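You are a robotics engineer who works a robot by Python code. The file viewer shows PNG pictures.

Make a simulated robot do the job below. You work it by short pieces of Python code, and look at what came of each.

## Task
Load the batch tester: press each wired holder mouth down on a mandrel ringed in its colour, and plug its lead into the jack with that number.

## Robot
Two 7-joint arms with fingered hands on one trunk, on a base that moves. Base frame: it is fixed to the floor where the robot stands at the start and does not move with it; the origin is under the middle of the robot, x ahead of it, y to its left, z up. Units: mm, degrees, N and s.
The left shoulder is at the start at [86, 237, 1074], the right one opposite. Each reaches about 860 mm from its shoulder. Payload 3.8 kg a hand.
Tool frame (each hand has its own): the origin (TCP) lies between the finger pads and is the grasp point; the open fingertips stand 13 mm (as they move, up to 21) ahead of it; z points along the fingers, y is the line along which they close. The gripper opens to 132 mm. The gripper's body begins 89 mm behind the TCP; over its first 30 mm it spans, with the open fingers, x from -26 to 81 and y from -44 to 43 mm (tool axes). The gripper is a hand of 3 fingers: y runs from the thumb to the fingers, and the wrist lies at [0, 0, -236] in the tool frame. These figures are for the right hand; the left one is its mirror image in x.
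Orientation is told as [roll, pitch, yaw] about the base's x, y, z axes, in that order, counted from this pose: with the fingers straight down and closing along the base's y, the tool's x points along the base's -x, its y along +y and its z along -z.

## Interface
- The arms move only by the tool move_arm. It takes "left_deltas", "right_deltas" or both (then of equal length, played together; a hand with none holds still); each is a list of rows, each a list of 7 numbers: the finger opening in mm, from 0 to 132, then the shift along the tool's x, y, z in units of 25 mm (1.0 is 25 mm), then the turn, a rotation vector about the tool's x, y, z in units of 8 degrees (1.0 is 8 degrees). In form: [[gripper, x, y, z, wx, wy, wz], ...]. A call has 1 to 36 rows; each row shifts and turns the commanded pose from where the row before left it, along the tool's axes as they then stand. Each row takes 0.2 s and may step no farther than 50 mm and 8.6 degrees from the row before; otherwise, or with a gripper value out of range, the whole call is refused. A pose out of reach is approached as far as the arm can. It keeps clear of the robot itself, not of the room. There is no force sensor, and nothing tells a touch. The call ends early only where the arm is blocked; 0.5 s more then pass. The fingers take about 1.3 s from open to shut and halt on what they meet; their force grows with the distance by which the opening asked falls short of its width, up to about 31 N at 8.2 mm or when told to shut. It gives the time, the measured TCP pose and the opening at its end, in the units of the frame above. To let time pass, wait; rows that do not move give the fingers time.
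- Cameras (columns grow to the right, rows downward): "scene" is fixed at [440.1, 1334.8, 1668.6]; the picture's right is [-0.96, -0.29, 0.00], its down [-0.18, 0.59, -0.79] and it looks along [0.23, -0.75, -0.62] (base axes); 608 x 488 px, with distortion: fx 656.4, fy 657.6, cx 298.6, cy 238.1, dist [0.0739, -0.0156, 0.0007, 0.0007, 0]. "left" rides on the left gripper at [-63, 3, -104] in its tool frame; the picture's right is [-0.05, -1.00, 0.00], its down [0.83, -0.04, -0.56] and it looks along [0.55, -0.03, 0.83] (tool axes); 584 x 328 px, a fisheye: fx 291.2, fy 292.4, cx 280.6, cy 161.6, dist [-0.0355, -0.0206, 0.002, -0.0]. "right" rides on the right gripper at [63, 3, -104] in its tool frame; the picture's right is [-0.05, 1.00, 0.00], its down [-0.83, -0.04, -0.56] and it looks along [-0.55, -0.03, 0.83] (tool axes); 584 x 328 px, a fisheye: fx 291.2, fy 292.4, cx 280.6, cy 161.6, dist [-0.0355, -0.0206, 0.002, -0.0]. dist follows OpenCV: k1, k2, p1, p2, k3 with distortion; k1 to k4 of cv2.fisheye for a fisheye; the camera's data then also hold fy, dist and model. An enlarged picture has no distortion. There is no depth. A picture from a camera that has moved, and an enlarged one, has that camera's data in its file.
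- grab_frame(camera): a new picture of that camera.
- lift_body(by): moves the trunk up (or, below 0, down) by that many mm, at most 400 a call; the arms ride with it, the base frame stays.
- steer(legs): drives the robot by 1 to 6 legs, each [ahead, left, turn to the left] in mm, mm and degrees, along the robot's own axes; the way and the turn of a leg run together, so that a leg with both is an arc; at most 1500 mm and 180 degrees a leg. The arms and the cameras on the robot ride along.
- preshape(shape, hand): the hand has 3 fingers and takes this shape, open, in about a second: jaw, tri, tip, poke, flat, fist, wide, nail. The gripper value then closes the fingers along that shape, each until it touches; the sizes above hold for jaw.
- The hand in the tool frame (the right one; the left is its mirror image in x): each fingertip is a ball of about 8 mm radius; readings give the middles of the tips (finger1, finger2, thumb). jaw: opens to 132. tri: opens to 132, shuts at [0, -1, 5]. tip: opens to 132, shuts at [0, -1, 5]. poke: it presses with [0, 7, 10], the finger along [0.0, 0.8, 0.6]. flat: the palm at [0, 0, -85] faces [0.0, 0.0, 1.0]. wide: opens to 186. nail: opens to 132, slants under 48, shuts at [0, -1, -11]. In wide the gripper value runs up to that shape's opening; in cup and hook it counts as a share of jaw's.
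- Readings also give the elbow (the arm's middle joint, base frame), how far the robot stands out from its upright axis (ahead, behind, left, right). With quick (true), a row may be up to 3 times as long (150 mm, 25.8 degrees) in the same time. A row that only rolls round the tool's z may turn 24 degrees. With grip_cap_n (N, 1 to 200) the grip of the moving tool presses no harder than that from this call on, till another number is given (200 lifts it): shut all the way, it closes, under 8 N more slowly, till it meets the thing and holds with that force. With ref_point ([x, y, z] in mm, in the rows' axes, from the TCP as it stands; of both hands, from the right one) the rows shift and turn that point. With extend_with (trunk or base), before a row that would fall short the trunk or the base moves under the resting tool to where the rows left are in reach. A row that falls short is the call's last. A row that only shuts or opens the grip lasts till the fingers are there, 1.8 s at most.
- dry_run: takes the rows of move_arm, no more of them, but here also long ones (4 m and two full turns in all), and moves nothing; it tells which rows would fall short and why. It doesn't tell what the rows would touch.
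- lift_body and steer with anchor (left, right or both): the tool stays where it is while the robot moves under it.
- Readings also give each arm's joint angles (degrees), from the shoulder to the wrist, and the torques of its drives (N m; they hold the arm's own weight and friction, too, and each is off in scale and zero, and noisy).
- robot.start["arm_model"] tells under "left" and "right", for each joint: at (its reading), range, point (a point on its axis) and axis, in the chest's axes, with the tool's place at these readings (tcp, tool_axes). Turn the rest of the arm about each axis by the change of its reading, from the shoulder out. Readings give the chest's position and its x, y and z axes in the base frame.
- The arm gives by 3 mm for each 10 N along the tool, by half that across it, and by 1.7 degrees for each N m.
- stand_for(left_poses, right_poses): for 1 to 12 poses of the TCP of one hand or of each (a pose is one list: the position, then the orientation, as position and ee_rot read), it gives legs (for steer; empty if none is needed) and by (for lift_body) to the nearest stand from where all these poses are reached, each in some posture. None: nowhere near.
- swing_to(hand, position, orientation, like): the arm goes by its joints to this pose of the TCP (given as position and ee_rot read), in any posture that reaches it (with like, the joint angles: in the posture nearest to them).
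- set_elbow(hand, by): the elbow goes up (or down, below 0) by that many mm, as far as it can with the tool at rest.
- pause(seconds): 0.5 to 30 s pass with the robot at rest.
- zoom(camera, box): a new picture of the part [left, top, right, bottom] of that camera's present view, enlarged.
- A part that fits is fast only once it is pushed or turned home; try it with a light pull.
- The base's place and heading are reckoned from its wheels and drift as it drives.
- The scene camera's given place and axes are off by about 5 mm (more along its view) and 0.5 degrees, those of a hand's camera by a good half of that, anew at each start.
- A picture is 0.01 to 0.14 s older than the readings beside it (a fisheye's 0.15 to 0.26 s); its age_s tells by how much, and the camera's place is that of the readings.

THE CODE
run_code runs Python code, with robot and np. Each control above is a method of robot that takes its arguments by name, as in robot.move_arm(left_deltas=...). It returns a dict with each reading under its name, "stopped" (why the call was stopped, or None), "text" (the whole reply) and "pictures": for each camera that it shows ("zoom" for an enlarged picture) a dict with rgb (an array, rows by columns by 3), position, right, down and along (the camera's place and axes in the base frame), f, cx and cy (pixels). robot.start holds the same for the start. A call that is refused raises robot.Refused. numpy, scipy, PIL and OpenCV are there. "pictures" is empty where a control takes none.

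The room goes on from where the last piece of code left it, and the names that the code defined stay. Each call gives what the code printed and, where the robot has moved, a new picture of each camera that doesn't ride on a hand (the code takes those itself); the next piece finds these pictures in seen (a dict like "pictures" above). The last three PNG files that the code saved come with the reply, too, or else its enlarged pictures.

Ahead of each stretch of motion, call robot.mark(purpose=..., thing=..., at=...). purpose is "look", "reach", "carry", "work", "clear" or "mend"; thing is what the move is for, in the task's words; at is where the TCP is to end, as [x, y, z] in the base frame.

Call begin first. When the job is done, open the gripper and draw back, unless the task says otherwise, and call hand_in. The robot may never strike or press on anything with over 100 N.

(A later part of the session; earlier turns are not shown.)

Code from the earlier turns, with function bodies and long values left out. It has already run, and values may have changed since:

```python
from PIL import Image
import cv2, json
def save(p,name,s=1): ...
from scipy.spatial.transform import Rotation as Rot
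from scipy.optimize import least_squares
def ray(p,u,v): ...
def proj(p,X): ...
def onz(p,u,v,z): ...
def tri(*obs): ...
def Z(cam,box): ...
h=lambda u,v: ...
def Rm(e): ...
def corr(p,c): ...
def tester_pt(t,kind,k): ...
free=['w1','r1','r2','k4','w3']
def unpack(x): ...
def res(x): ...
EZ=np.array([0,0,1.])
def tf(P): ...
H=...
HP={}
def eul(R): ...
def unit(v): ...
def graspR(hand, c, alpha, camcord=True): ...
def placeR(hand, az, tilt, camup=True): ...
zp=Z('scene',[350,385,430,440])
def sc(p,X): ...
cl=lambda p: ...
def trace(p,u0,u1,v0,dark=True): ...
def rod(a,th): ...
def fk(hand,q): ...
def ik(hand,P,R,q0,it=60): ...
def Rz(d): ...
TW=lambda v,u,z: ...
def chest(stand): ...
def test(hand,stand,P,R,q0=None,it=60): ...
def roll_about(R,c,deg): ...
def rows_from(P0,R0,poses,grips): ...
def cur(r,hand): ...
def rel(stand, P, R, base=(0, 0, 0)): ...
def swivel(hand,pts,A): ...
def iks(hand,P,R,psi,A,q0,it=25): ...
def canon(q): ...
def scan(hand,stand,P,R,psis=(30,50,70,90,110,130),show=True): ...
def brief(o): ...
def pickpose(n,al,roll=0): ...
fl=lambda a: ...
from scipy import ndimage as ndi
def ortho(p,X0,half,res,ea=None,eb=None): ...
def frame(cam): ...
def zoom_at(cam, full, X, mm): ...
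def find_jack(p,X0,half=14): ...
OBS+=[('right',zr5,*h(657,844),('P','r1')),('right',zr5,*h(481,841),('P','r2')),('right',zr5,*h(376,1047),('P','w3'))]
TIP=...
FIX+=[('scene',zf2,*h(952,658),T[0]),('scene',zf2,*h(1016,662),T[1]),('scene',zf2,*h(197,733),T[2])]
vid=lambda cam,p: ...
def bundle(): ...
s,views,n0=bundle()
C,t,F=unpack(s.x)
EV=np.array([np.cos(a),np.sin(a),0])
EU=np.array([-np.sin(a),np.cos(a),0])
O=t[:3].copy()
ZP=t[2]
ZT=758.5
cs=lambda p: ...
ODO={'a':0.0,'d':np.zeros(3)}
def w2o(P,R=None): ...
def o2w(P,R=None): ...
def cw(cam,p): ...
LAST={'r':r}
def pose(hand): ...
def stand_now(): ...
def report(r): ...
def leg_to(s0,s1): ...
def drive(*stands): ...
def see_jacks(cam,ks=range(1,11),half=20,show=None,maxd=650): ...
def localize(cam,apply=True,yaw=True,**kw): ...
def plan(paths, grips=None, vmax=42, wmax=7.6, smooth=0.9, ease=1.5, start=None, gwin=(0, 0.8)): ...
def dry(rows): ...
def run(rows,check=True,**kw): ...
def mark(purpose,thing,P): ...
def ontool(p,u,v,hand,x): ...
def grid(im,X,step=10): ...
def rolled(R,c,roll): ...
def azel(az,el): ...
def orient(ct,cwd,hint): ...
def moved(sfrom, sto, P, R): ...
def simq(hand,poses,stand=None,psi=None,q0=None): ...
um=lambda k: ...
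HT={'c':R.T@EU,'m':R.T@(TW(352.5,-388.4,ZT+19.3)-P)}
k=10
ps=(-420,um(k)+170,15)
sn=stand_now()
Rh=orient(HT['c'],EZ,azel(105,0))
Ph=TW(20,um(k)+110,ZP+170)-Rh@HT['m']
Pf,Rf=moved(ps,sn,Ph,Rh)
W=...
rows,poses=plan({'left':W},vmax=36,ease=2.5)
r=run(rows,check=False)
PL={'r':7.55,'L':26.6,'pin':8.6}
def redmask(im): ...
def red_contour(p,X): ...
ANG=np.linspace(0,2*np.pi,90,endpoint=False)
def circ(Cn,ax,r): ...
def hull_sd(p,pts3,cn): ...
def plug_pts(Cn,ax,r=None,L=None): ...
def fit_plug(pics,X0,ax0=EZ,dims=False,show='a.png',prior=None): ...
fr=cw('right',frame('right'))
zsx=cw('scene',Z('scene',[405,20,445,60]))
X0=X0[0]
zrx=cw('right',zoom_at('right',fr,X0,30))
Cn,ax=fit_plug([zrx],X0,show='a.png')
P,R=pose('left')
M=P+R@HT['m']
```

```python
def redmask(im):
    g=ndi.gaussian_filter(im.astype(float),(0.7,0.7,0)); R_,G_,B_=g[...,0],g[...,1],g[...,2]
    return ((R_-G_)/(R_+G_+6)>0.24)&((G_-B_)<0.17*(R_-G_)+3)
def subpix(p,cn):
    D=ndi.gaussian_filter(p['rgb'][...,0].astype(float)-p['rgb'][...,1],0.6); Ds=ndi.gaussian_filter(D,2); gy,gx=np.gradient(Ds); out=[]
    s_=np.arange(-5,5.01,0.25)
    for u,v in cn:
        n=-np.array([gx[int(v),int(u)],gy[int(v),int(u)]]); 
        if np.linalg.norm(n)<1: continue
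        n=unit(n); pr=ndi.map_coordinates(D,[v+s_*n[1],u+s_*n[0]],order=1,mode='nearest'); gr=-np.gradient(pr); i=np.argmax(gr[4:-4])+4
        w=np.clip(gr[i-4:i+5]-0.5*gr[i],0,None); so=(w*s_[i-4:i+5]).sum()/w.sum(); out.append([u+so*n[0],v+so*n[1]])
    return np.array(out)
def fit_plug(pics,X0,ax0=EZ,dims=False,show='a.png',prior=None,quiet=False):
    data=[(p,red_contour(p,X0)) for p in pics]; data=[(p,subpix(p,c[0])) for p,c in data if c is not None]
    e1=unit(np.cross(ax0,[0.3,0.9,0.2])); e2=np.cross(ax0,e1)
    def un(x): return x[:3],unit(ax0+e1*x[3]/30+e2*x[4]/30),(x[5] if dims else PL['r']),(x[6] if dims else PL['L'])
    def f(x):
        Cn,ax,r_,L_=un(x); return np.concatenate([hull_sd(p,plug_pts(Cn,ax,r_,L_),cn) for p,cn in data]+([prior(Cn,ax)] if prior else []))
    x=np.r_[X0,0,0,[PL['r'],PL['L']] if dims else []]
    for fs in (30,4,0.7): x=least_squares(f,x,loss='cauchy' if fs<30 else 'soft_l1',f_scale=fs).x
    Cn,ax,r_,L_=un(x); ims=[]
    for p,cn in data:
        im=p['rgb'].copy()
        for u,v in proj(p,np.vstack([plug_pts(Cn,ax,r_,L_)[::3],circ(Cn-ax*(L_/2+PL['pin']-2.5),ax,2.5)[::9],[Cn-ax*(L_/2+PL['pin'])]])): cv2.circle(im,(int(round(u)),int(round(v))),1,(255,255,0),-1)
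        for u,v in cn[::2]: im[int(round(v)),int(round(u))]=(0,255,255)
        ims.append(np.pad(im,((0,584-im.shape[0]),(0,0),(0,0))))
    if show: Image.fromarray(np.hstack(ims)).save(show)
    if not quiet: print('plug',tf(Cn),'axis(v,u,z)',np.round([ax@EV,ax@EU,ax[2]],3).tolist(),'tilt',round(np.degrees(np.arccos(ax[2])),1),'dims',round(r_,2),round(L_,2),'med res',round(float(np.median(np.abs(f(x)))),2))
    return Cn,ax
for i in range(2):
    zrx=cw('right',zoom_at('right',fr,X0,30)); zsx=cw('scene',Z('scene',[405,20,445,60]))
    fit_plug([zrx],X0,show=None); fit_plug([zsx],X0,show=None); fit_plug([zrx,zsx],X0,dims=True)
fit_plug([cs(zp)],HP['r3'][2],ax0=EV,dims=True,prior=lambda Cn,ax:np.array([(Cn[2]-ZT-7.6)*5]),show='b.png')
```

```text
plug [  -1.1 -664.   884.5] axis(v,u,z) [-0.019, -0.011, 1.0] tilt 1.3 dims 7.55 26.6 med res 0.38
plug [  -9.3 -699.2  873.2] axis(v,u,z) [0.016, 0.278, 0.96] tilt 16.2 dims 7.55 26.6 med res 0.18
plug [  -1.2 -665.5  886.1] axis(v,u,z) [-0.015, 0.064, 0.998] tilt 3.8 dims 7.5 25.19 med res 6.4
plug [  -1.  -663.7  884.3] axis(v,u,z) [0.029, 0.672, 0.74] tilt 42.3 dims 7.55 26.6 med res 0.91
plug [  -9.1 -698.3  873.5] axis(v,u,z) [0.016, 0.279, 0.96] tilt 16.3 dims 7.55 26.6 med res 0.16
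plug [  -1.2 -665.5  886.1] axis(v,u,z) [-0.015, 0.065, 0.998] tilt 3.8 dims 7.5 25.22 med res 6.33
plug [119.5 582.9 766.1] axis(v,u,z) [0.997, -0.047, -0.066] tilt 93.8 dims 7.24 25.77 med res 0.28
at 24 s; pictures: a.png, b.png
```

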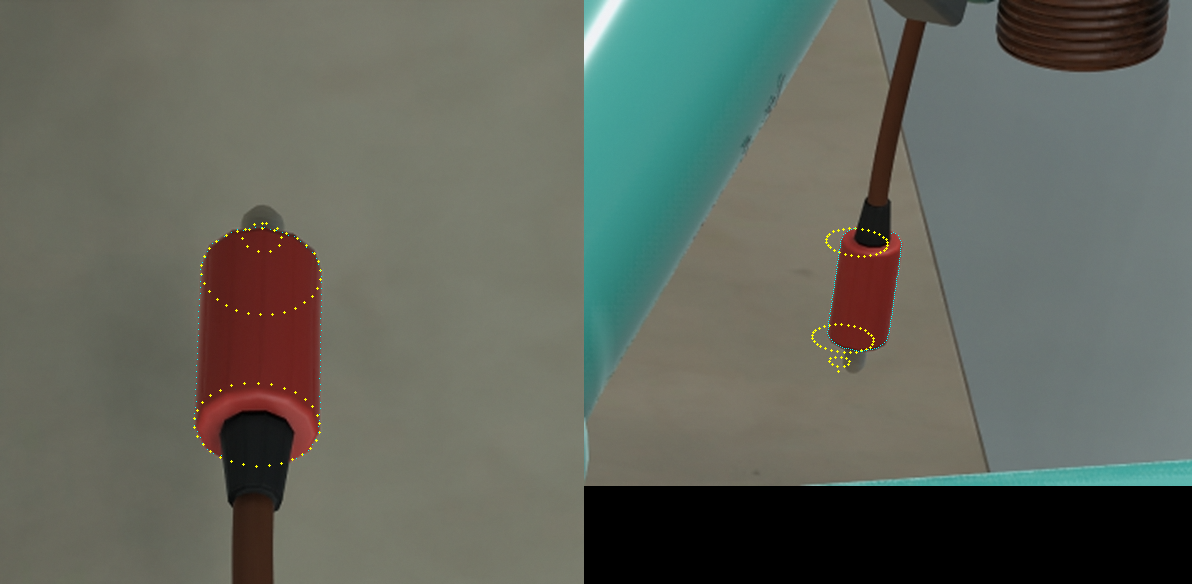

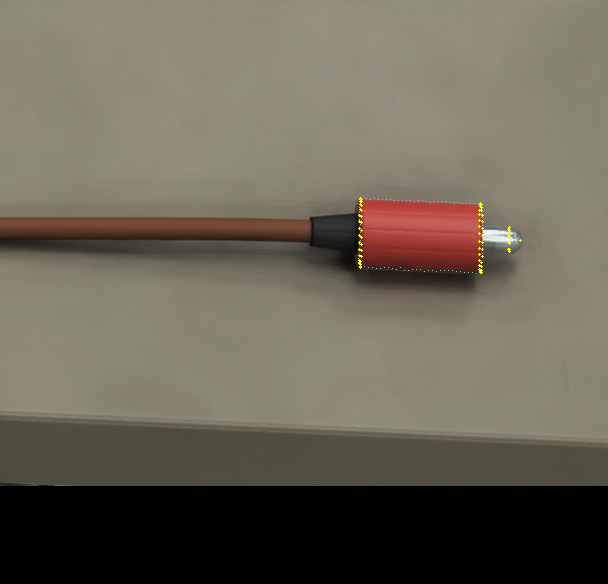

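```python
mark('carry','brown holder',Ph); r=drive(ps)
save(frame('right'),'a.png',2); save(frame('left'),'b.png',2)
J=localize('right')
```

```text
legs [[-101.   149.    39.7]]
t 27.0 stopped None stand [-417.9 -103.9   17.2] trunk [-372.0, 110.0]
  left [  19.4 -141.6 1008.5] w 32.6 q [ 97.  38. -47. 116. -98.  54. -86.] swivel 67 elbow [-132.  312. 1008.]
  right [ 147.6 -269.7 1008.6] w 132.0 q [125.  89. -84.  85. -53. 100.  -2.] swivel 95 elbow [ -29. -497. 1181.]
no jacks
at 29 s; pictures: scene, a.png, b.png
```

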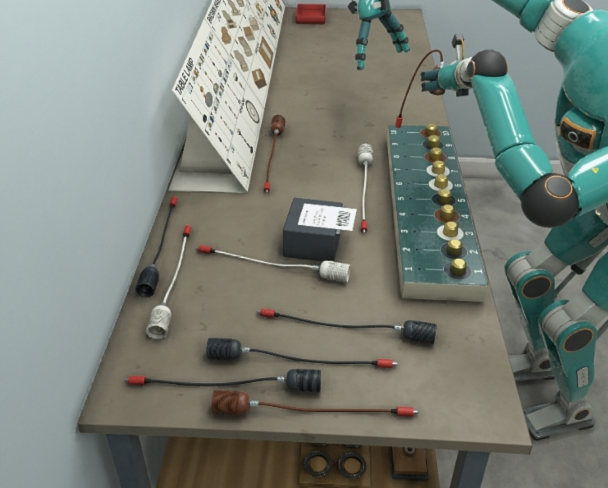

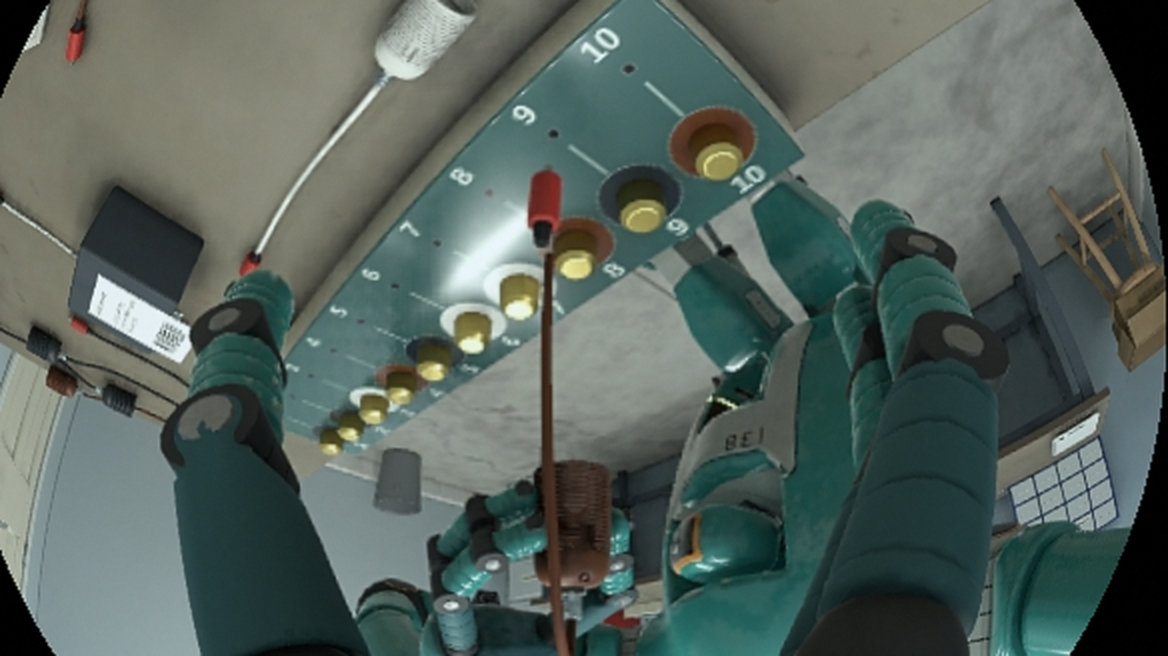

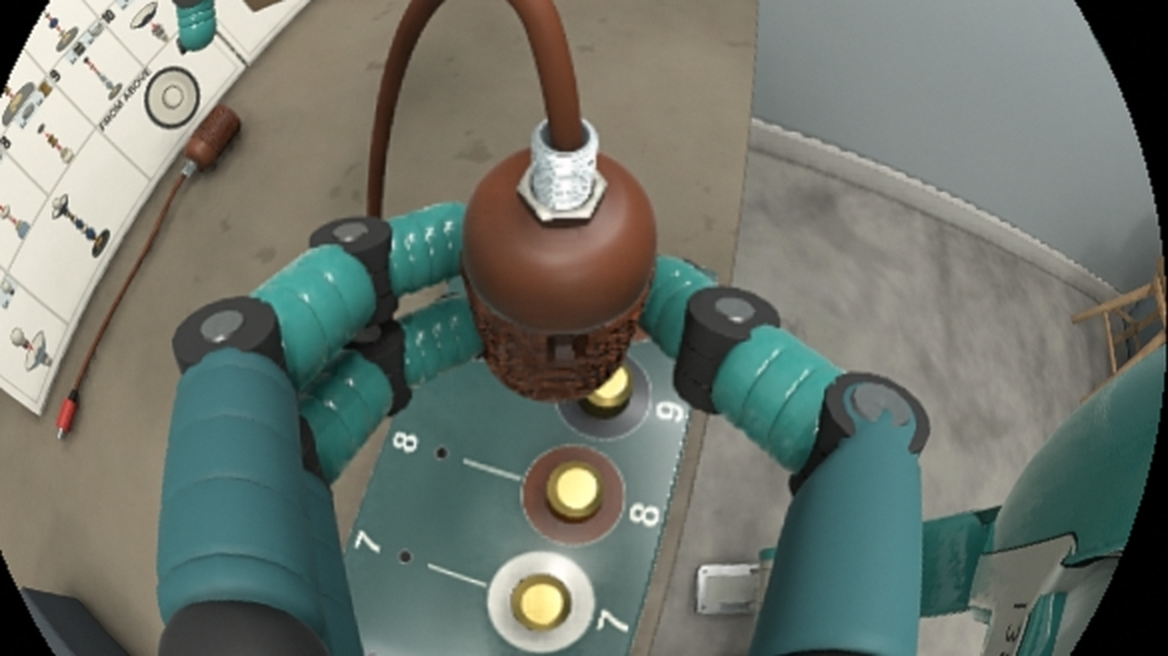

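```python
fr=cw('right',frame('right'))
def coarse(full,picks):
    Wp=np.array([tester_pt(t,'J',k) for k in picks]); Op=np.array([w2o(onz(full,*h(*uv),ZP)) for uv in picks.values()])
    A_=Wp-Wp.mean(0); B_=Op-Op.mean(0); a_=np.degrees(np.arctan2(np.cross(A_,B_)[:,2].sum(),(A_*B_).sum())); d=Op.mean(0)-(Rz(a_)@(Wp.mean(0)-O)+O); d[2]=0
    print('coarse',a_,d); ODO['a']=a_; ODO['d']=d
coarse(fr,{10:(629,68),9:(553,133),7:(437,243),6:(394,286)})
J=localize('right',half=12); J=localize('left',half=14,apply=False); report(LAST['r'])
```

```text
coarse 1.9075243468844405 [-12.1  17.8   0. ]
right jacks [3, 4, 5, 6, 7, 9, 10] dv [-1.9 -1.8 -1.6 -1.6 -1.4 -1.2 -1.1] du [ 6.4  4.7  3.2  2.   1.  -0.6 -1.1]
  odo 2.01 [-13.9  18.3   0. ]
left jacks [7, 8] dv [4.1 3.6] du [-7.4 -7.4]
  odo 2.01 [-8.2 12.2  0. ]
t 27.0 stopped None stand [-415.6 -102.2   14.8] trunk [-372.0, 110.0]
  left [  19.7 -158.4 1008.5] w 32.6 q [ 97.  38. -47. 116. -98.  54. -86.] swivel 67 elbow [-113.  301. 1008.]
  right [ 142.5 -291.8 1008.6] w 132.0 q [125.  89. -84.  85. -53. 100.  -2.] swivel 95 elbow [ -43. -512. 1181.]
at 29 s; pictures: 159_zoom.png, 160_zoom.png, 161_zoom.png
```

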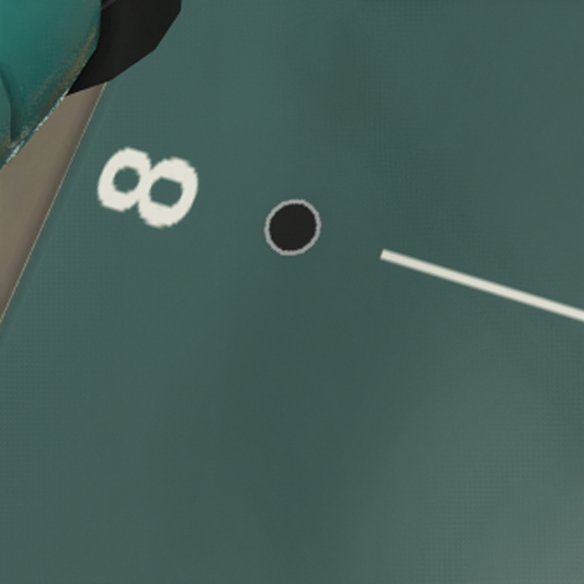

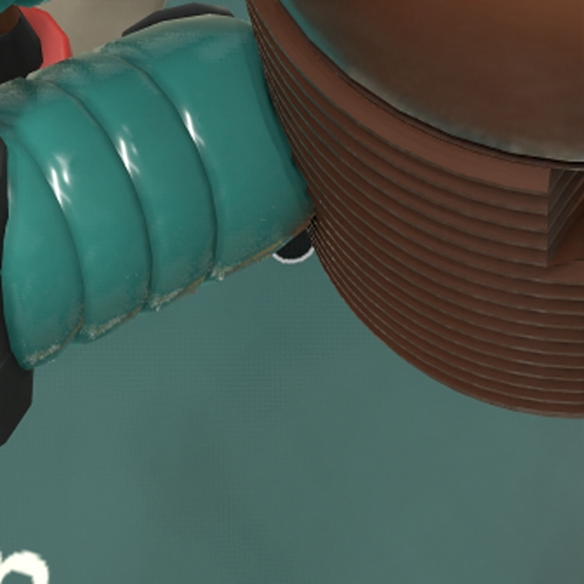

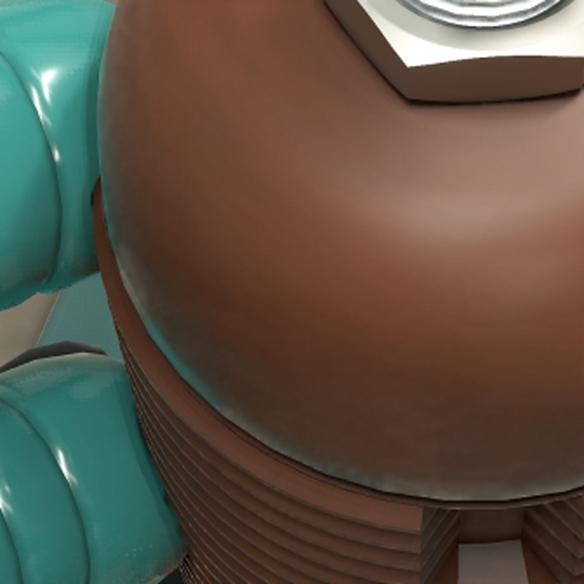

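```python
fl_=cw('left',frame('left')); zz=cw('left',zoom_at('left',fl_,TW(40,um(7.5),ZP),75))
im,X=ortho(zz,TW(40,um(7.5)-7,ZP),75,0.125); save(im,'a.png')
fr=cw('right',frame('right')); zz2=cw('right',zoom_at('right',fr,TW(40,um(9.5),ZP),70)); im2,X2=ortho(zz2,TW(40,um(9.5),ZP),75,0.125); save(im2,'b.png')
save(Z('scene',[385,35,465,140]),'c.png',2)
```

```text
at 29 s; pictures: a.png, b.png, c.png
```

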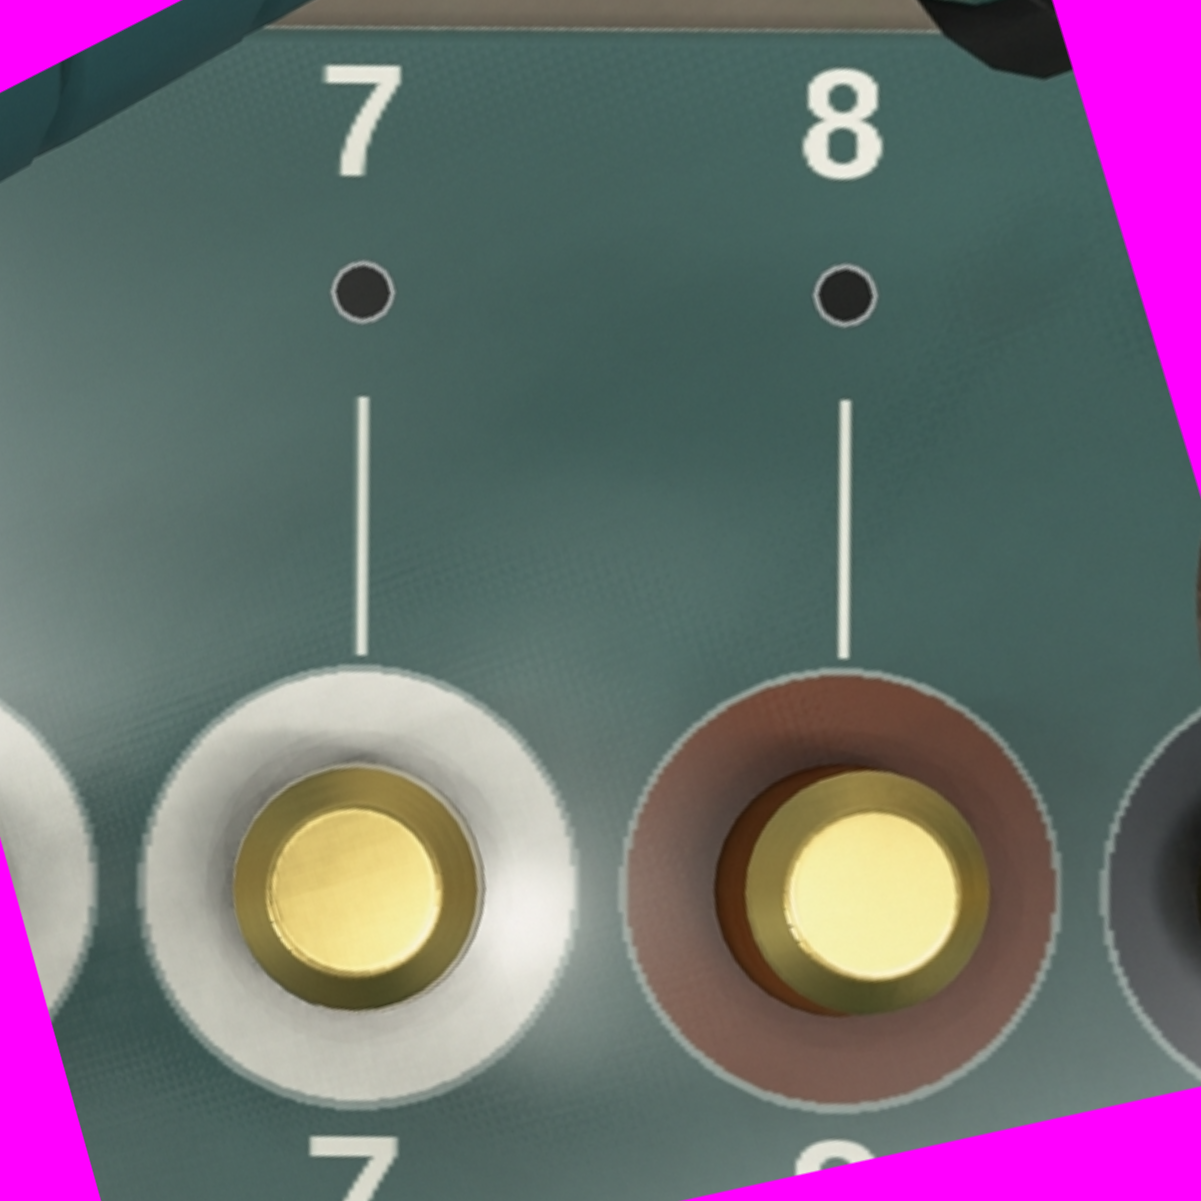

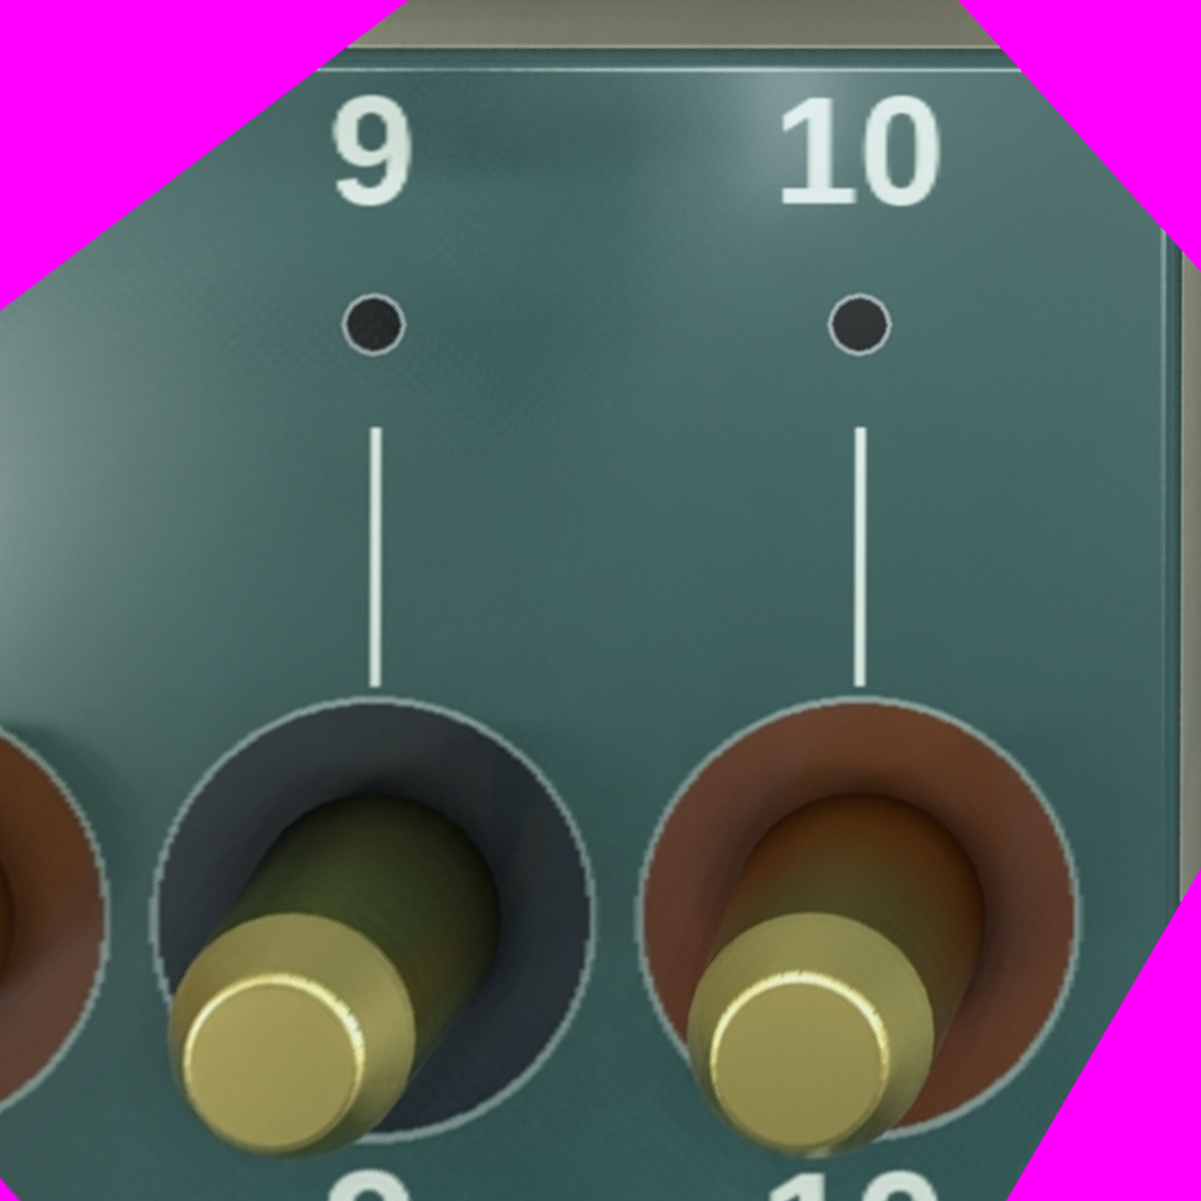

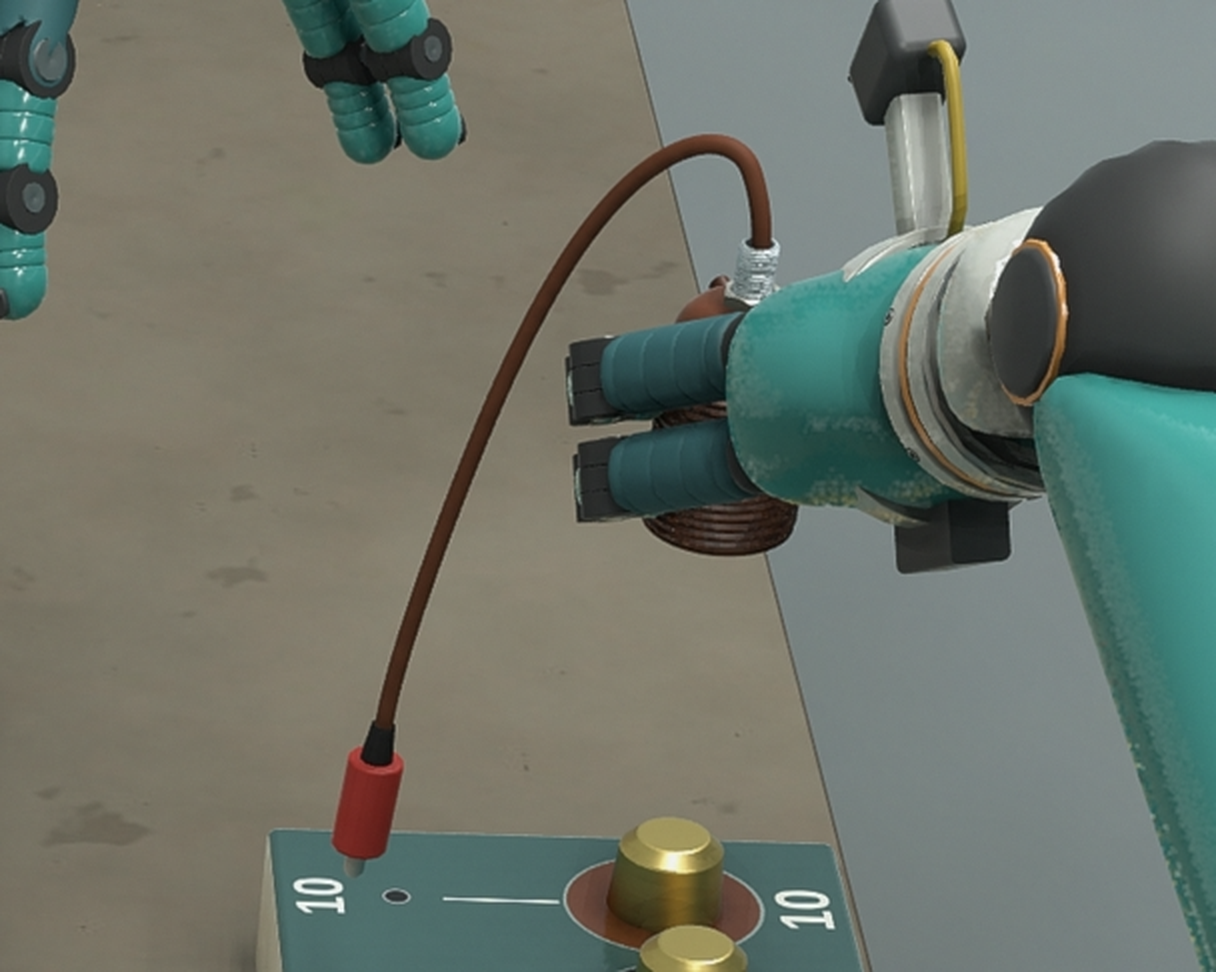

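```python
# refit with round tester sizes
def bundle2():
    views=sorted({vid(o[0],o[1]) for o in OBS if o[0]!='scene'}); n0=26+2*len(free)
    def res(x):
        C,t,F=unpack(x); r_=[]; cache={}
        for cam,p,u,v,key in OBS:
            if id(p) not in cache:
                c=C[cam].copy()
                if cam!='scene': i=views.index(vid(cam,p)); c=c+x[n0+6*i:n0+6*i+6]
                cache[id(p)]=corr(p,c)
            X=F[key[1]] if key[0]=='P' else tester_pt(t,*key)
            r_+=list((proj(cache[id(p)],X)-[u,v])/(1.0 if key[0]!='P' else 2.0))
        for cam,p,u,v,X in FIX: r_+=list((proj(corr(p,C[cam]),X)-[u,v])/8)
        for cam,(p,X),u,v in TIP: r_+=list((proj(corr(p,C[cam]),X)-[u,v])/6)
        r_+=list(C['scene']/[5,5,8,.5,.5,.5])+list(C['left']/[3,3,4,.3,.3,.3])+list(C['right']/[3,3,4,.3,.3,.3])
        r_+=list(x[n0:]/np.tile([2.5,2.5,2.5,.3,.3,.3],len(views)))+[(t[4]-60)/.01]
        return np.array(r_)
    return least_squares(res,s.x)
s2=bundle2(); C2,t2,F2=unpack(s2.x); np.set_printoptions(precision=2); print(C2,t2,F2,np.sqrt(np.mean(s2.fun**2))); print(s2.x[36:].reshape(-1,6))
C,t,F=C2,t2,F2
a=np.radians(t[3]); EV=np.array([np.cos(a),np.sin(a),0]); EU=np.array([-np.sin(a),np.cos(a),0]); O=t[:3].copy(); ZP=t[2]; ZT=F['w1'][2]-7.5; print('ZT',ZT)
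np.set_printoptions(precision=1)
for n,(a_,b_,c_) in H.items():
    N=onz(cs(a_[0]),*a_[1:],ZT+19.3); B=onz(cs(b_[0]),*b_[1:],ZT+19.3); P=onz(cs(c_[0]),*c_[1:],ZT+7.6); HP[n]=(B,N,P); print(n,tf(B),tf(N),tf(P))
```

```text
{'scene': array([-3.3 ,  1.16,  3.54, -0.46,  0.3 ,  0.31]), 'left': array([ 2.85, -1.56,  1.67, -0.05,  0.03,  0.26]), 'right': array([ 0.13, -0.32, -0.72, -0.39,  0.02, -0.31])} [488.14  48.92 809.9   13.34  60.    74.01  21.31] {'w1': array([640.52, 170.41, 767.82]), 'r1': array([836.04,  58.47, 767.82]), 'r2': array([896.78,  86.82, 767.82]), 'k4': array([1091.03,  204.43,  767.82]), 'w3': array([1013.17,  298.64,  767.82])} 0.5790938200029281
[[ 0.21  0.27 -0.69 -0.07 -0.   -0.07]
 [-2.53 -0.1   1.42 -0.03 -0.23  0.42]
 [-2.69  1.96  1.72 -0.42  0.   -0.45]]
ZT 760.3195514303607
k1 [ 82.  412.5 779.6] [127.7 404.3 779.6] [366.2 373.  767.9]
k2 [434.2 473.3 779.6] [388.1 473.7 779.6] [147.6 480.8 767.9]
k3 [288.2 535.8 779.6] [333.4 535.3 779.6] [574.7 541.7 767.9]
r3 [405.9 588.1 779.6] [360.  587.5 779.6] [119.4 580.6 767.9]
w2 [239.4 254.4 779.6] [284.3 242.4 779.6] [518.8 184.8 767.9]
w3 [565.  411.4 779.6] [564.8 361.2 779.6] [569.5 120.9 767.9]
k4 [612.7 303.7 779.6] [612.  252.3 779.6] [622.7  11.3 767.9]
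w1 [ 167.3 -206.4  779.6] [ 167.4 -155.7  779.6] [177.   80.  767.9]
r1 [ 347.1 -361.6  779.6] [ 346.9 -303.   779.6] [341.9 -72.  767.9]
r2 [ 401.4 -349.7  779.6] [ 400.7 -289.5  779.6] [407.5 -59.8 767.9]
at 29 s; pictures: none, as the robot has not moved
```

```python
HC={h_:(np.eye(3),np.zeros(3)) for h_ in('left','right','scene')}
def cw(cam,p):
    q=corr(p,C[cam]); Rc,dc=HC[cam]
    Rr=np.eye(3) if cam=='scene' else Rz(ODO['a']).T
    q['position']=Rc@(q['position'] if cam=='scene' else o2w(q['position']))+dc
    for k in('right','down','along'): q[k]=Rc@Rr@q[k]
    return q
def pose(hand):
    P,R=o2w(*cur(LAST['r'],hand)); Rc,dc=HC[hand]; return Rc@P+dc,Rc@R
RES=0.12
def tmpl(kind):
    g=(np.arange(-46*3-1,46*3+2))*RES/3; U_,V_=np.meshgrid(-g,-g); rr=np.hypot(U_,V_); im=np.full(U_.shape,95.)
    if kind=='J': im[rr<3.85]=185; im[rr<3.35]=42; n=42
    if kind=='N': im[(np.abs(U_)<0.65)&(V_<0)]=220; n=28
    if kind=='F': im[(np.abs(U_)<0.65)&(V_>0)]=220; n=28
    im=cv2.GaussianBlur(im.reshape(93,3,93,3).mean((1,3)),(0,0),1.3)[46-n:47+n,46-n:47+n]
    return im.astype(np.float32)
TM={k:tmpl(k) for k in 'JN'}
FV={'J':74.0,'N':61.05}
def match(p,X0,kind,rng):
    T_=TM[kind]; n=T_.shape[0]//2; im,X=ortho(p,X0,rng+n*RES+0.2,RES); bad=(im[...,0]==255)&(im[...,1]==0)
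    s_=cv2.matchTemplate(im[...,1].astype(np.float32),T_,cv2.TM_CCOEFF_NORMED); s_[ndi.maximum_filter(bad,2*n+1)[n:-n,n:-n]]=0
    i,j=np.unravel_index(np.argmax(s_),s_.shape)
    if min(i,j)<1 or max(i,j)>s_.shape[0]-2: return None,0
    pk=lambda a,b,c:0.5*(a-c)/min(a-2*b+c,-1e-9)
    di=pk(*s_[i-1:i+2,j]); dj=pk(*s_[i,j-1:j+2])
    return X[0,0]+(X[0,1]-X[0,0])*(j+n+dj)+(X[1,0]-X[0,0])*(i+n+di),s_[i,j]
def reg(cam,near,rng=10,nst=4,ks=None,apply=True,quiet=False):
    full=cw(cam,frame(cam)); obs=[]; Hh,Ww=full['rgb'].shape[:2]
    cand=ks or sorted(range(1,11),key=lambda k:abs(um(k)-near)); got=0
    for k in cand:
        X0=TW(68,um(k),ZP); u,v=proj(full,X0)
        if not(-25<u<Ww+25 and -25<v<Hh+25) or (X0-full['position'])@full['along']<20 or abs(um(k)-near)>330: continue
        z=zoom_at(cam,full,X0,rng+18)
        if z is None: continue
        z=cw(cam,z); n_=len(obs)
        for kind,thr in (('J',0.72),('N',0.86)):
            Xm=TW(FV[kind],um(k),ZP); Xf,s_=match(z,Xm,kind,rng)
            if s_>thr: obs.append((z,proj(z,Xf),Xm,Xf,kind+str(k)))
        got+=len(obs)>n_
        if got>=nst: break
    if not obs: print(cam,'no marks'); return None
    D=np.array([o[3]-o[2] for o in obs]); keep=np.linalg.norm(D-D[np.argmin([np.linalg.norm(D-d,axis=1).sum() for d in D])],axis=1)<6; obs=[o for o,k_ in zip(obs,keep) if k_]
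    p0=full['position']
    def ap(z,x):
        Rr=Rot.from_rotvec(np.radians(x[3:])).as_matrix(); q=dict(z); q['position']=z['position']+x[:3]
        for k in('right','down','along'): q[k]=Rr@z[k]
        return q
    def f(x): return np.concatenate([(proj(ap(z,x),Xm)-uv)*np.linalg.norm(Xm-p0)/z['f']/0.08 for z,uv,Xm,_,_ in obs]+[x/[8,8,2.5,.3,.3,.5]])
    sol=least_squares(f,np.zeros(6),loss='soft_l1'); x=sol.x; Rr=Rot.from_rotvec(np.radians(x[3:])).as_matrix()
    if not quiet: print(cam,'marks',[o[4] for o in obs],'shift(v,u,z)',np.array([x[:3]@EV,x[:3]@EU,x[2]]),'rot',np.round(x[3:],2).tolist(),'rms mm',round(float(np.sqrt(np.mean(sol.fun[:-6]**2))*0.08),2))
    if apply: Rc,dc=HC[cam]; HC[cam]=(Rr@Rc,Rr@(dc-p0)+p0+x[:3])
    return x
reg('right',um(9),nst=5); reg('left',um(8),rng=13); reg('scene',um(9),rng=6,nst=5,apply=False)
reg('right',um(9),nst=5,rng=4); reg('left',um(8),rng=4)
def plug_pts(Cn,ax,r=None,L=None):
    r=r or PL['r']; L=L or PL['L']; e=0.7
    return np.vstack([circ(Cn+ax*(L/2-e),ax,r),circ(Cn-ax*(L/2-e),ax,r),circ(Cn+ax*L/2,ax,r-e),circ(Cn-ax*L/2,ax,r-e)])
fr=cw('right',frame('right')); fs_=cw('scene',frame('scene')); X0=tri((fr,*h(545,200)),(fs_,399,121))[0]
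zrx=cw('right',zoom_at('right',fr,X0,30)); zsx=cw('scene',zoom_at('scene',fs_,X0,40))
Cn,ax=fit_plug([zrx,zsx],X0,dims=True)
```

```text
right marks ['J9', 'N9', 'J10', 'N10', 'J7', 'N7', 'J6', 'N6', 'J5', 'N5'] shift(v,u,z) [ 5.7  7.9 -3.2] rot [-0.67, 1.24, 0.18] rms mm 0.04
left marks ['J8', 'N8', 'J7', 'N7', 'N6'] shift(v,u,z) [-3.6  7.6  0.4] rot [0.08, 0.07, 0.45] rms mm 0.05
scene marks ['J9', 'N9', 'J8', 'N8', 'J10', 'N10', 'J7', 'N7', 'J6', 'N6'] shift(v,u,z) [13.7 -0.8 -0.9] rot [-0.14, 0.88, -0.01] rms mm 0.04
right marks ['J9', 'N9', 'J10', 'N10', 'J7', 'N7', 'J6', 'N6', 'J5', 'N5'] shift(v,u,z) [ 0.8  0.  -0.5] rot [-0.04, 0.17, 0.0] rms mm 0.03
left marks ['J8', 'N8', 'J7', 'N7', 'N6'] shift(v,u,z) [0.1 0.  0.1] rot [-0.01, 0.02, -0.01] rms mm 0.05
plug [  94.  -187.   881.1] axis(v,u,z) [-0.079, 0.065, 0.995] tilt 5.9 dims 7.35 32.43 med res 0.45
at 29 s; pictures: a.png
```

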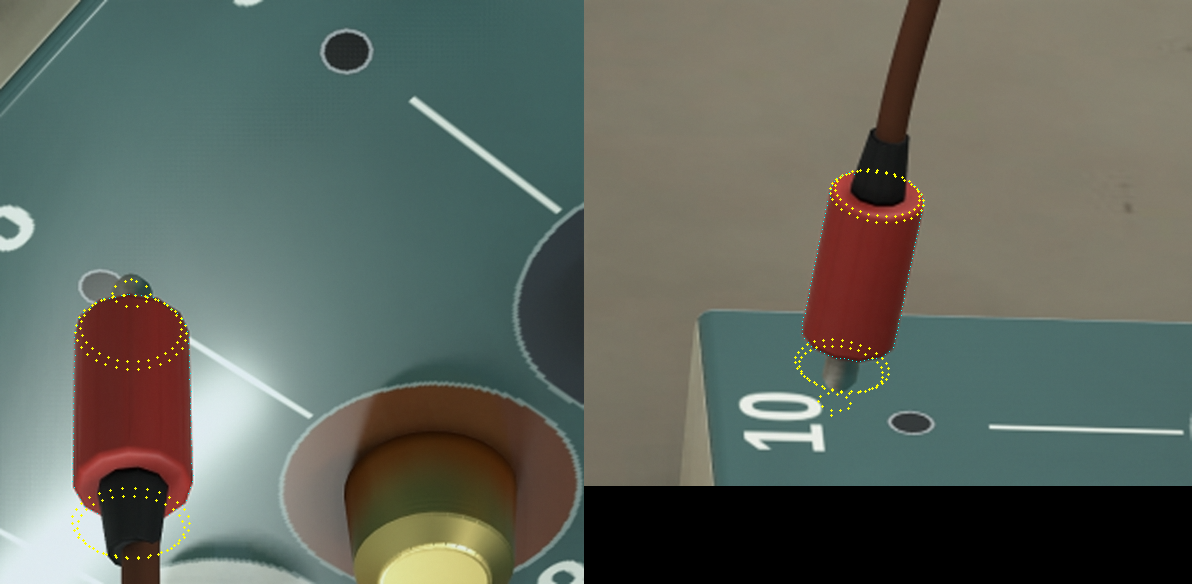

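```python
def tmplF():
    g=(np.arange(-46*3-1,46*3+2))*RES/3; U_,V_=np.meshgrid(-g,-g+1.6); im=np.full(U_.shape,95.); im[(np.abs(U_)<0.65)&(V_>0)]=220
    return cv2.GaussianBlur(im.reshape(93,3,93,3).mean((1,3)),(0,0),1.3)[46-20:47+20,46-20:47+20].astype(np.float32)
TM['F']=tmplF(); FV['F']=30.5
HC={h_:(np.eye(3),np.zeros(3)) for h_ in('left','right','scene')}
rowsN=[];rowsF=[]
for cam,ks in (('right',(10,9,7,6)),('left',(7,8)),('scene',(10,8,5,2,1))):
    full=cw(cam,frame(cam))
    for k in ks:
        z=zoom_at(cam,full,TW(55,um(k),ZP),45); z=cw(cam,z); Xj,sj=match(z,TW(74,um(k),ZP),'J',13)
        if sj<0.7: continue
        d=Xj-TW(74,um(k),ZP); Xn,sn_=match(z,TW(61,um(k),ZP)+d,'N',2); Xf,sf=match(z,TW(30.5,um(k),ZP)+d,'F',2)
        if sn_<.8 or sf<.8: print(cam,k,'low',sn_,sf); continue
        tn=(tf(Xj)-tf(z['position']))[:2]/(z['position'][2]-ZP)
        print(cam,k,np.round([sj,sn_,sf],2).tolist(),'N',np.round(tf(Xn)-tf(Xj),2).tolist(),'F',np.round(tf(Xf)-tf(Xj),2).tolist(),'tan',np.round(tn,2).tolist())
```

```text
right 10 [0.9800000190734863, 1.0, 0.9900000095367432] N [-12.74, -0.12, 0.0] F [-43.25, -0.06, 0.0] tan [-0.48, 0.31]
right 9 [0.9800000190734863, 1.0, 0.9900000095367432] N [-12.76, -0.27, 0.0] F [-43.29, -0.21, 0.0] tan [-0.48, 0.53]
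right 7 [0.949999988079071, 0.9399999976158142, 0.8600000143051147] N [-12.88, -0.48, 0.0] F [-43.45, -0.42, 0.0] tan [-0.48, 0.97]
right 6 [0.9700000286102295, 0.9700000286102295, 0.949999988079071] N [-12.86, -0.45, 0.0] F [-43.57, -0.44, 0.0] tan [-0.48, 1.2]
left 7 [0.9800000190734863, 0.9900000095367432, 0.9900000095367432] N [-13.01, -0.02, 0.0] F [-43.52, 0.2, 0.0] tan [0.23, 0.02]
left 8 [0.9800000190734863, 1.0, 1.0] N [-13.0, 0.03, 0.0] F [-43.49, 0.27, 0.0] tan [0.23, -0.18]
scene 10 [0.949999988079071, 0.9800000190734863, 0.9800000190734863] N [-12.93, 0.67, 0.0] F [-43.6, 0.65, 0.0] tan [-0.21, -1.79]
scene 8 [0.949999988079071, 0.9800000190734863, 0.9800000190734863] N [-12.89, 0.44, 0.0] F [-43.55, 0.47, 0.0] tan [-0.21, -1.65]
scene 5 [0.9700000286102295, 0.9700000286102295, 0.9700000286102295] N [-12.91, 0.55, 0.0] F [-43.56, 0.55, 0.0] tan [-0.21, -1.44]
scene 2 [0.9599999785423279, 0.9800000190734863, 0.9900000095367432] N [-12.92, 0.51, 0.0] F [-43.55, 0.52, 0.0] tan [-0.21, -1.23]
scene 1 [0.9700000286102295, 0.9900000095367432, 0.9900000095367432] N [-12.91, 0.42, 0.0] F [-43.55, 0.43, 0.0] tan [-0.21, -1.16]
at 29 s; pictures: 214_zoom.png, 215_zoom.png, 216_zoom.png
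```

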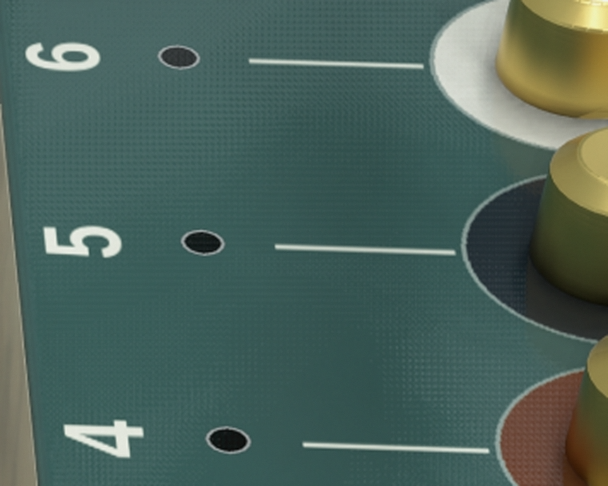

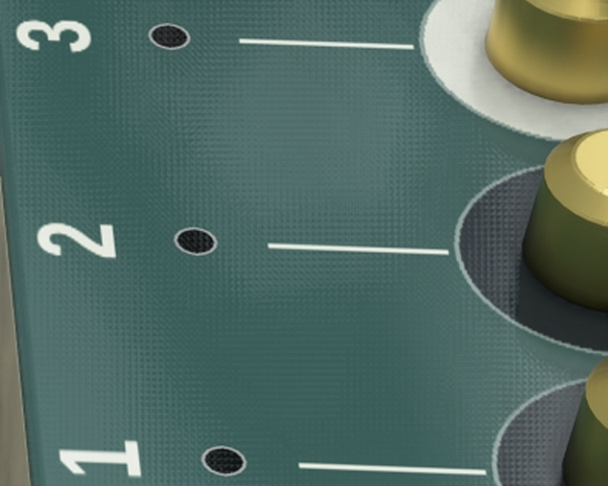

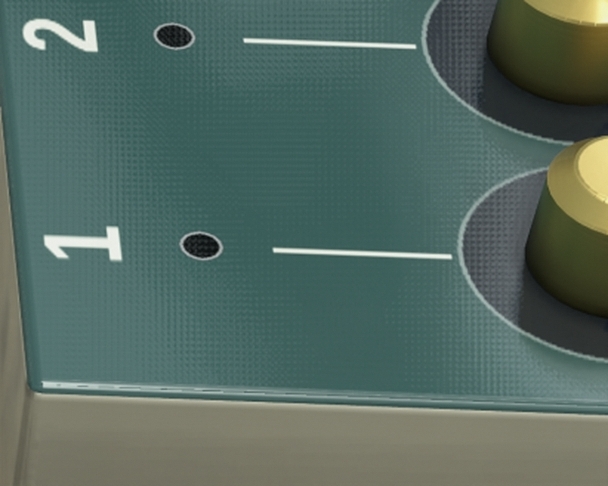

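```python
FV={'J':(74.0,0),'N':(61.05,-0.37),'F':(30.45,-0.37)}
def reg(cam,near,rng=10,nst=4,ks=None,apply=True,quiet=False):
    full=cw(cam,frame(cam)); obs=[]; Hh,Ww=full['rgb'].shape[:2]
    cand=ks or sorted(range(1,11),key=lambda k:abs(um(k)-near)); got=0
    for k in cand:
        X0=TW(60,um(k),ZP); u,v=proj(full,X0)
        if not(-30<u<Ww+30 and -30<v<Hh+30) or (X0-full['position'])@full['along']<20 or abs(um(k)-near)>330: continue
        z=zoom_at(cam,full,TW(53,um(k),ZP),rng+30)
        if z is None: continue
        z=cw(cam,z); n_=len(obs)
        for kind,thr in (('J',0.8),('N',0.92),('F',0.93)):
            Xm=TW(FV[kind][0],um(k),ZP+FV[kind][1]); Xf,s_=match(z,Xm,kind,rng)
            if s_>thr: obs.append((z,proj(z,Xf),Xm,Xf,kind+str(k)))
        got+=len(obs)>n_
        if got>=nst: break
    if not obs: print(cam,'no marks'); return None
    D=np.array([o[3]-o[2] for o in obs]); keep=np.linalg.norm(D-D[np.argmin([np.linalg.norm(D-d,axis=1).sum() for d in D])],axis=1)<6; obs=[o for o,k_ in zip(obs,keep) if k_]
    p0=full['position']; Rc,dc=HC[cam]; r0=np.degrees(Rot.from_matrix(Rc).as_rotvec())
    def ap(z,x):
        Rr=Rot.from_rotvec(np.radians(x[3:])).as_matrix(); q=dict(z); q['position']=z['position']+x[:3]
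        for k in('right','down','along'): q[k]=Rr@z[k]
        return q
    def f(x): return np.concatenate([(proj(ap(z,x),Xm)-uv)*np.linalg.norm(Xm-p0)/z['f']/0.08 for z,uv,Xm,_,_ in obs]+[np.r_[x[:3],x[3:]+r0]/[8,8,2.5,.3,.3,.6]])
    sol=least_squares(f,np.zeros(6),loss='soft_l1'); x=sol.x; Rr=Rot.from_rotvec(np.radians(x[3:])).as_matrix()
    if not quiet: print(cam,'marks',' '.join(o[4] for o in obs),'shift(v,u,z)',np.array([x[:3]@EV,x[:3]@EU,x[2]]),'total rot',np.round(x[3:]+r0,2).tolist(),'rms mm',round(float(np.sqrt(np.mean(sol.fun[:-6]**2))*0.08),2))
    if apply: HC[cam]=(Rr@Rc,Rr@(dc-p0)+p0+x[:3])
    return x
reg('right',um(9),nst=5); reg('left',um(8),rng=13); reg('scene',um(7),rng=5,ks=[10,8,6,3,1],nst=5,apply=False)
fr=cw('right',frame('right')); X0,e_=tri((fr,*h(545,200)),(fs_,399,121)); print(e_)
zrx=cw('right',zoom_at('right',fr,X0,30)); zsx=cw('scene',zoom_at('scene',fs_,X0,40))
Cn,ax=fit_plug([zrx,zsx],X0,dims=True)
```

```text
right marks J9 N9 F9 F8 J10 N10 F10 J7 N7 J6 N6 F6 shift(v,u,z) [ 0.1  7.9 -0.5] total rot [-0.4, 0.12, 0.17] rms mm 0.03
left marks J8 N8 F8 J7 N7 F7 N6 F6 shift(v,u,z) [-4.8  8.7 -0. ] total rot [-0.06, -0.18, 0.41] rms mm 0.05
scene marks J10 N10 F10 J8 N8 F8 J6 N6 F6 J3 N3 F3 shift(v,u,z) [-0.3 -3.1 -1.5] total rot [0.02, -0.02, -0.0] rms mm 0.04
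[3.7, 3.7]
plug [  93.5 -189.1  882.8] axis(v,u,z) [-0.084, 0.037, 0.996] tilt 5.3 dims 7.38 26.36 med res 0.49
at 29 s; pictures: a.png
```

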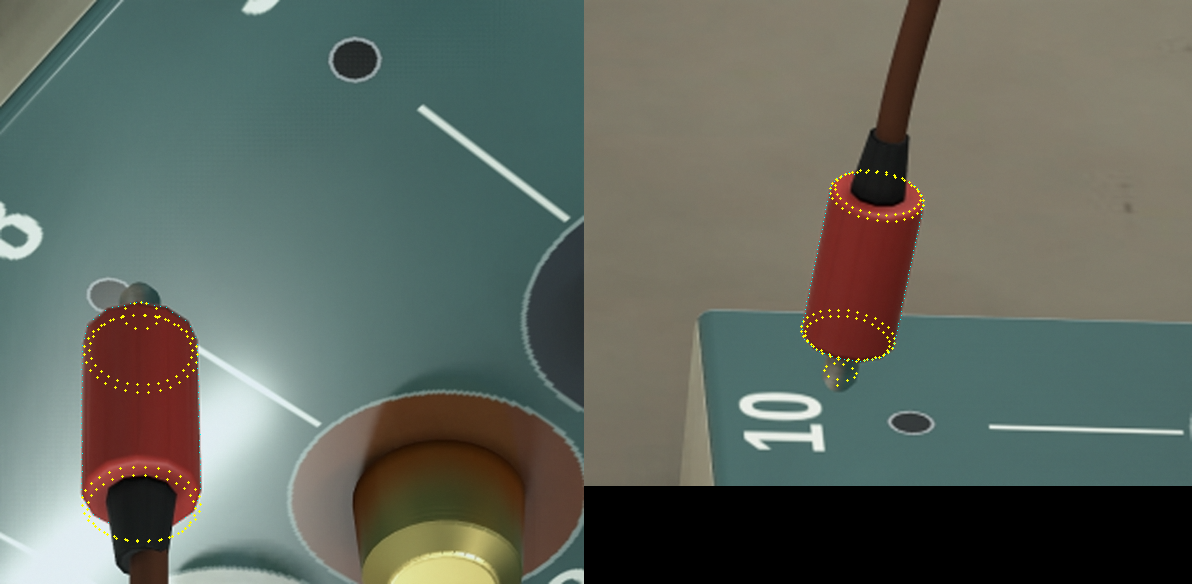

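```python
def fit_plug(pics,X0,ax0=EZ,dims=False,show='a.png',prior=None,quiet=False,fss=(30,3,1.5)):
    data=[(p,red_contour(p,X0)) for p in pics]; data=[(p,subpix(p,c[0])) for p,c in data if c is not None]
    e1=unit(np.cross(ax0,[0.3,0.9,0.2])); e2=np.cross(ax0,e1)
    def un(x): return X0+x[:3],unit(ax0+e1*x[3]/30+e2*x[4]/30),(x[5] if dims else PL['r']),(x[6] if dims else PL['L'])
    def f(x):
        Cn,ax,r_,L_=un(x); return np.concatenate([hull_sd(p,plug_pts(Cn,ax,r_,L_),cn) for p,cn in data]+([prior(Cn,ax)] if prior else []))
    def jac(x):
        return np.stack([(f(x+d)-f(x-d))/0.1 for d in np.eye(len(x))*0.05],1)
    x=np.r_[0,0,0,0,0,[PL['r'],PL['L']] if dims else []]
    for fs in fss: x=least_squares(f,x,jac=jac,loss='soft_l1' if fs>2 else 'cauchy',f_scale=fs,max_nfev=40).x
    Cn,ax,r_,L_=un(x); ims=[]
    for p,cn in data:
        im=p['rgb'].copy()
        for u,v in proj(p,np.vstack([plug_pts(Cn,ax,r_,L_)[:180:3],circ(Cn-ax*(L_/2+PL['pin']-2.5),ax,2.5)[::9],[Cn-ax*(L_/2+PL['pin'])]])): cv2.circle(im,(int(round(u)),int(round(v))),1,(255,255,0),-1)
        for u,v in cn: im[int(round(v)),int(round(u))]=(0,255,255)
        ims.append(np.pad(im,((0,584-im.shape[0]),(0,0),(0,0))))
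    if show: Image.fromarray(np.hstack(ims)).save(show)
    if not quiet: print('plug',tf(Cn),'axis(v,u,z)',np.round([ax@EV,ax@EU,ax[2]],3).tolist(),'tilt',round(np.degrees(np.arccos(ax[2])),1),'dims',round(r_,2),round(L_,2),'med res',round(float(np.median(np.abs(f(x)))),2))
    return Cn,ax
Cn,ax=fit_plug([zrx,zsx],X0,dims=True)
```

```text
plug [  93.5 -189.1  882.7] axis(v,u,z) [-0.086, 0.035, 0.996] tilt 5.3 dims 7.4 26.31 med res 0.58
at 29 s; pictures: a.png
```

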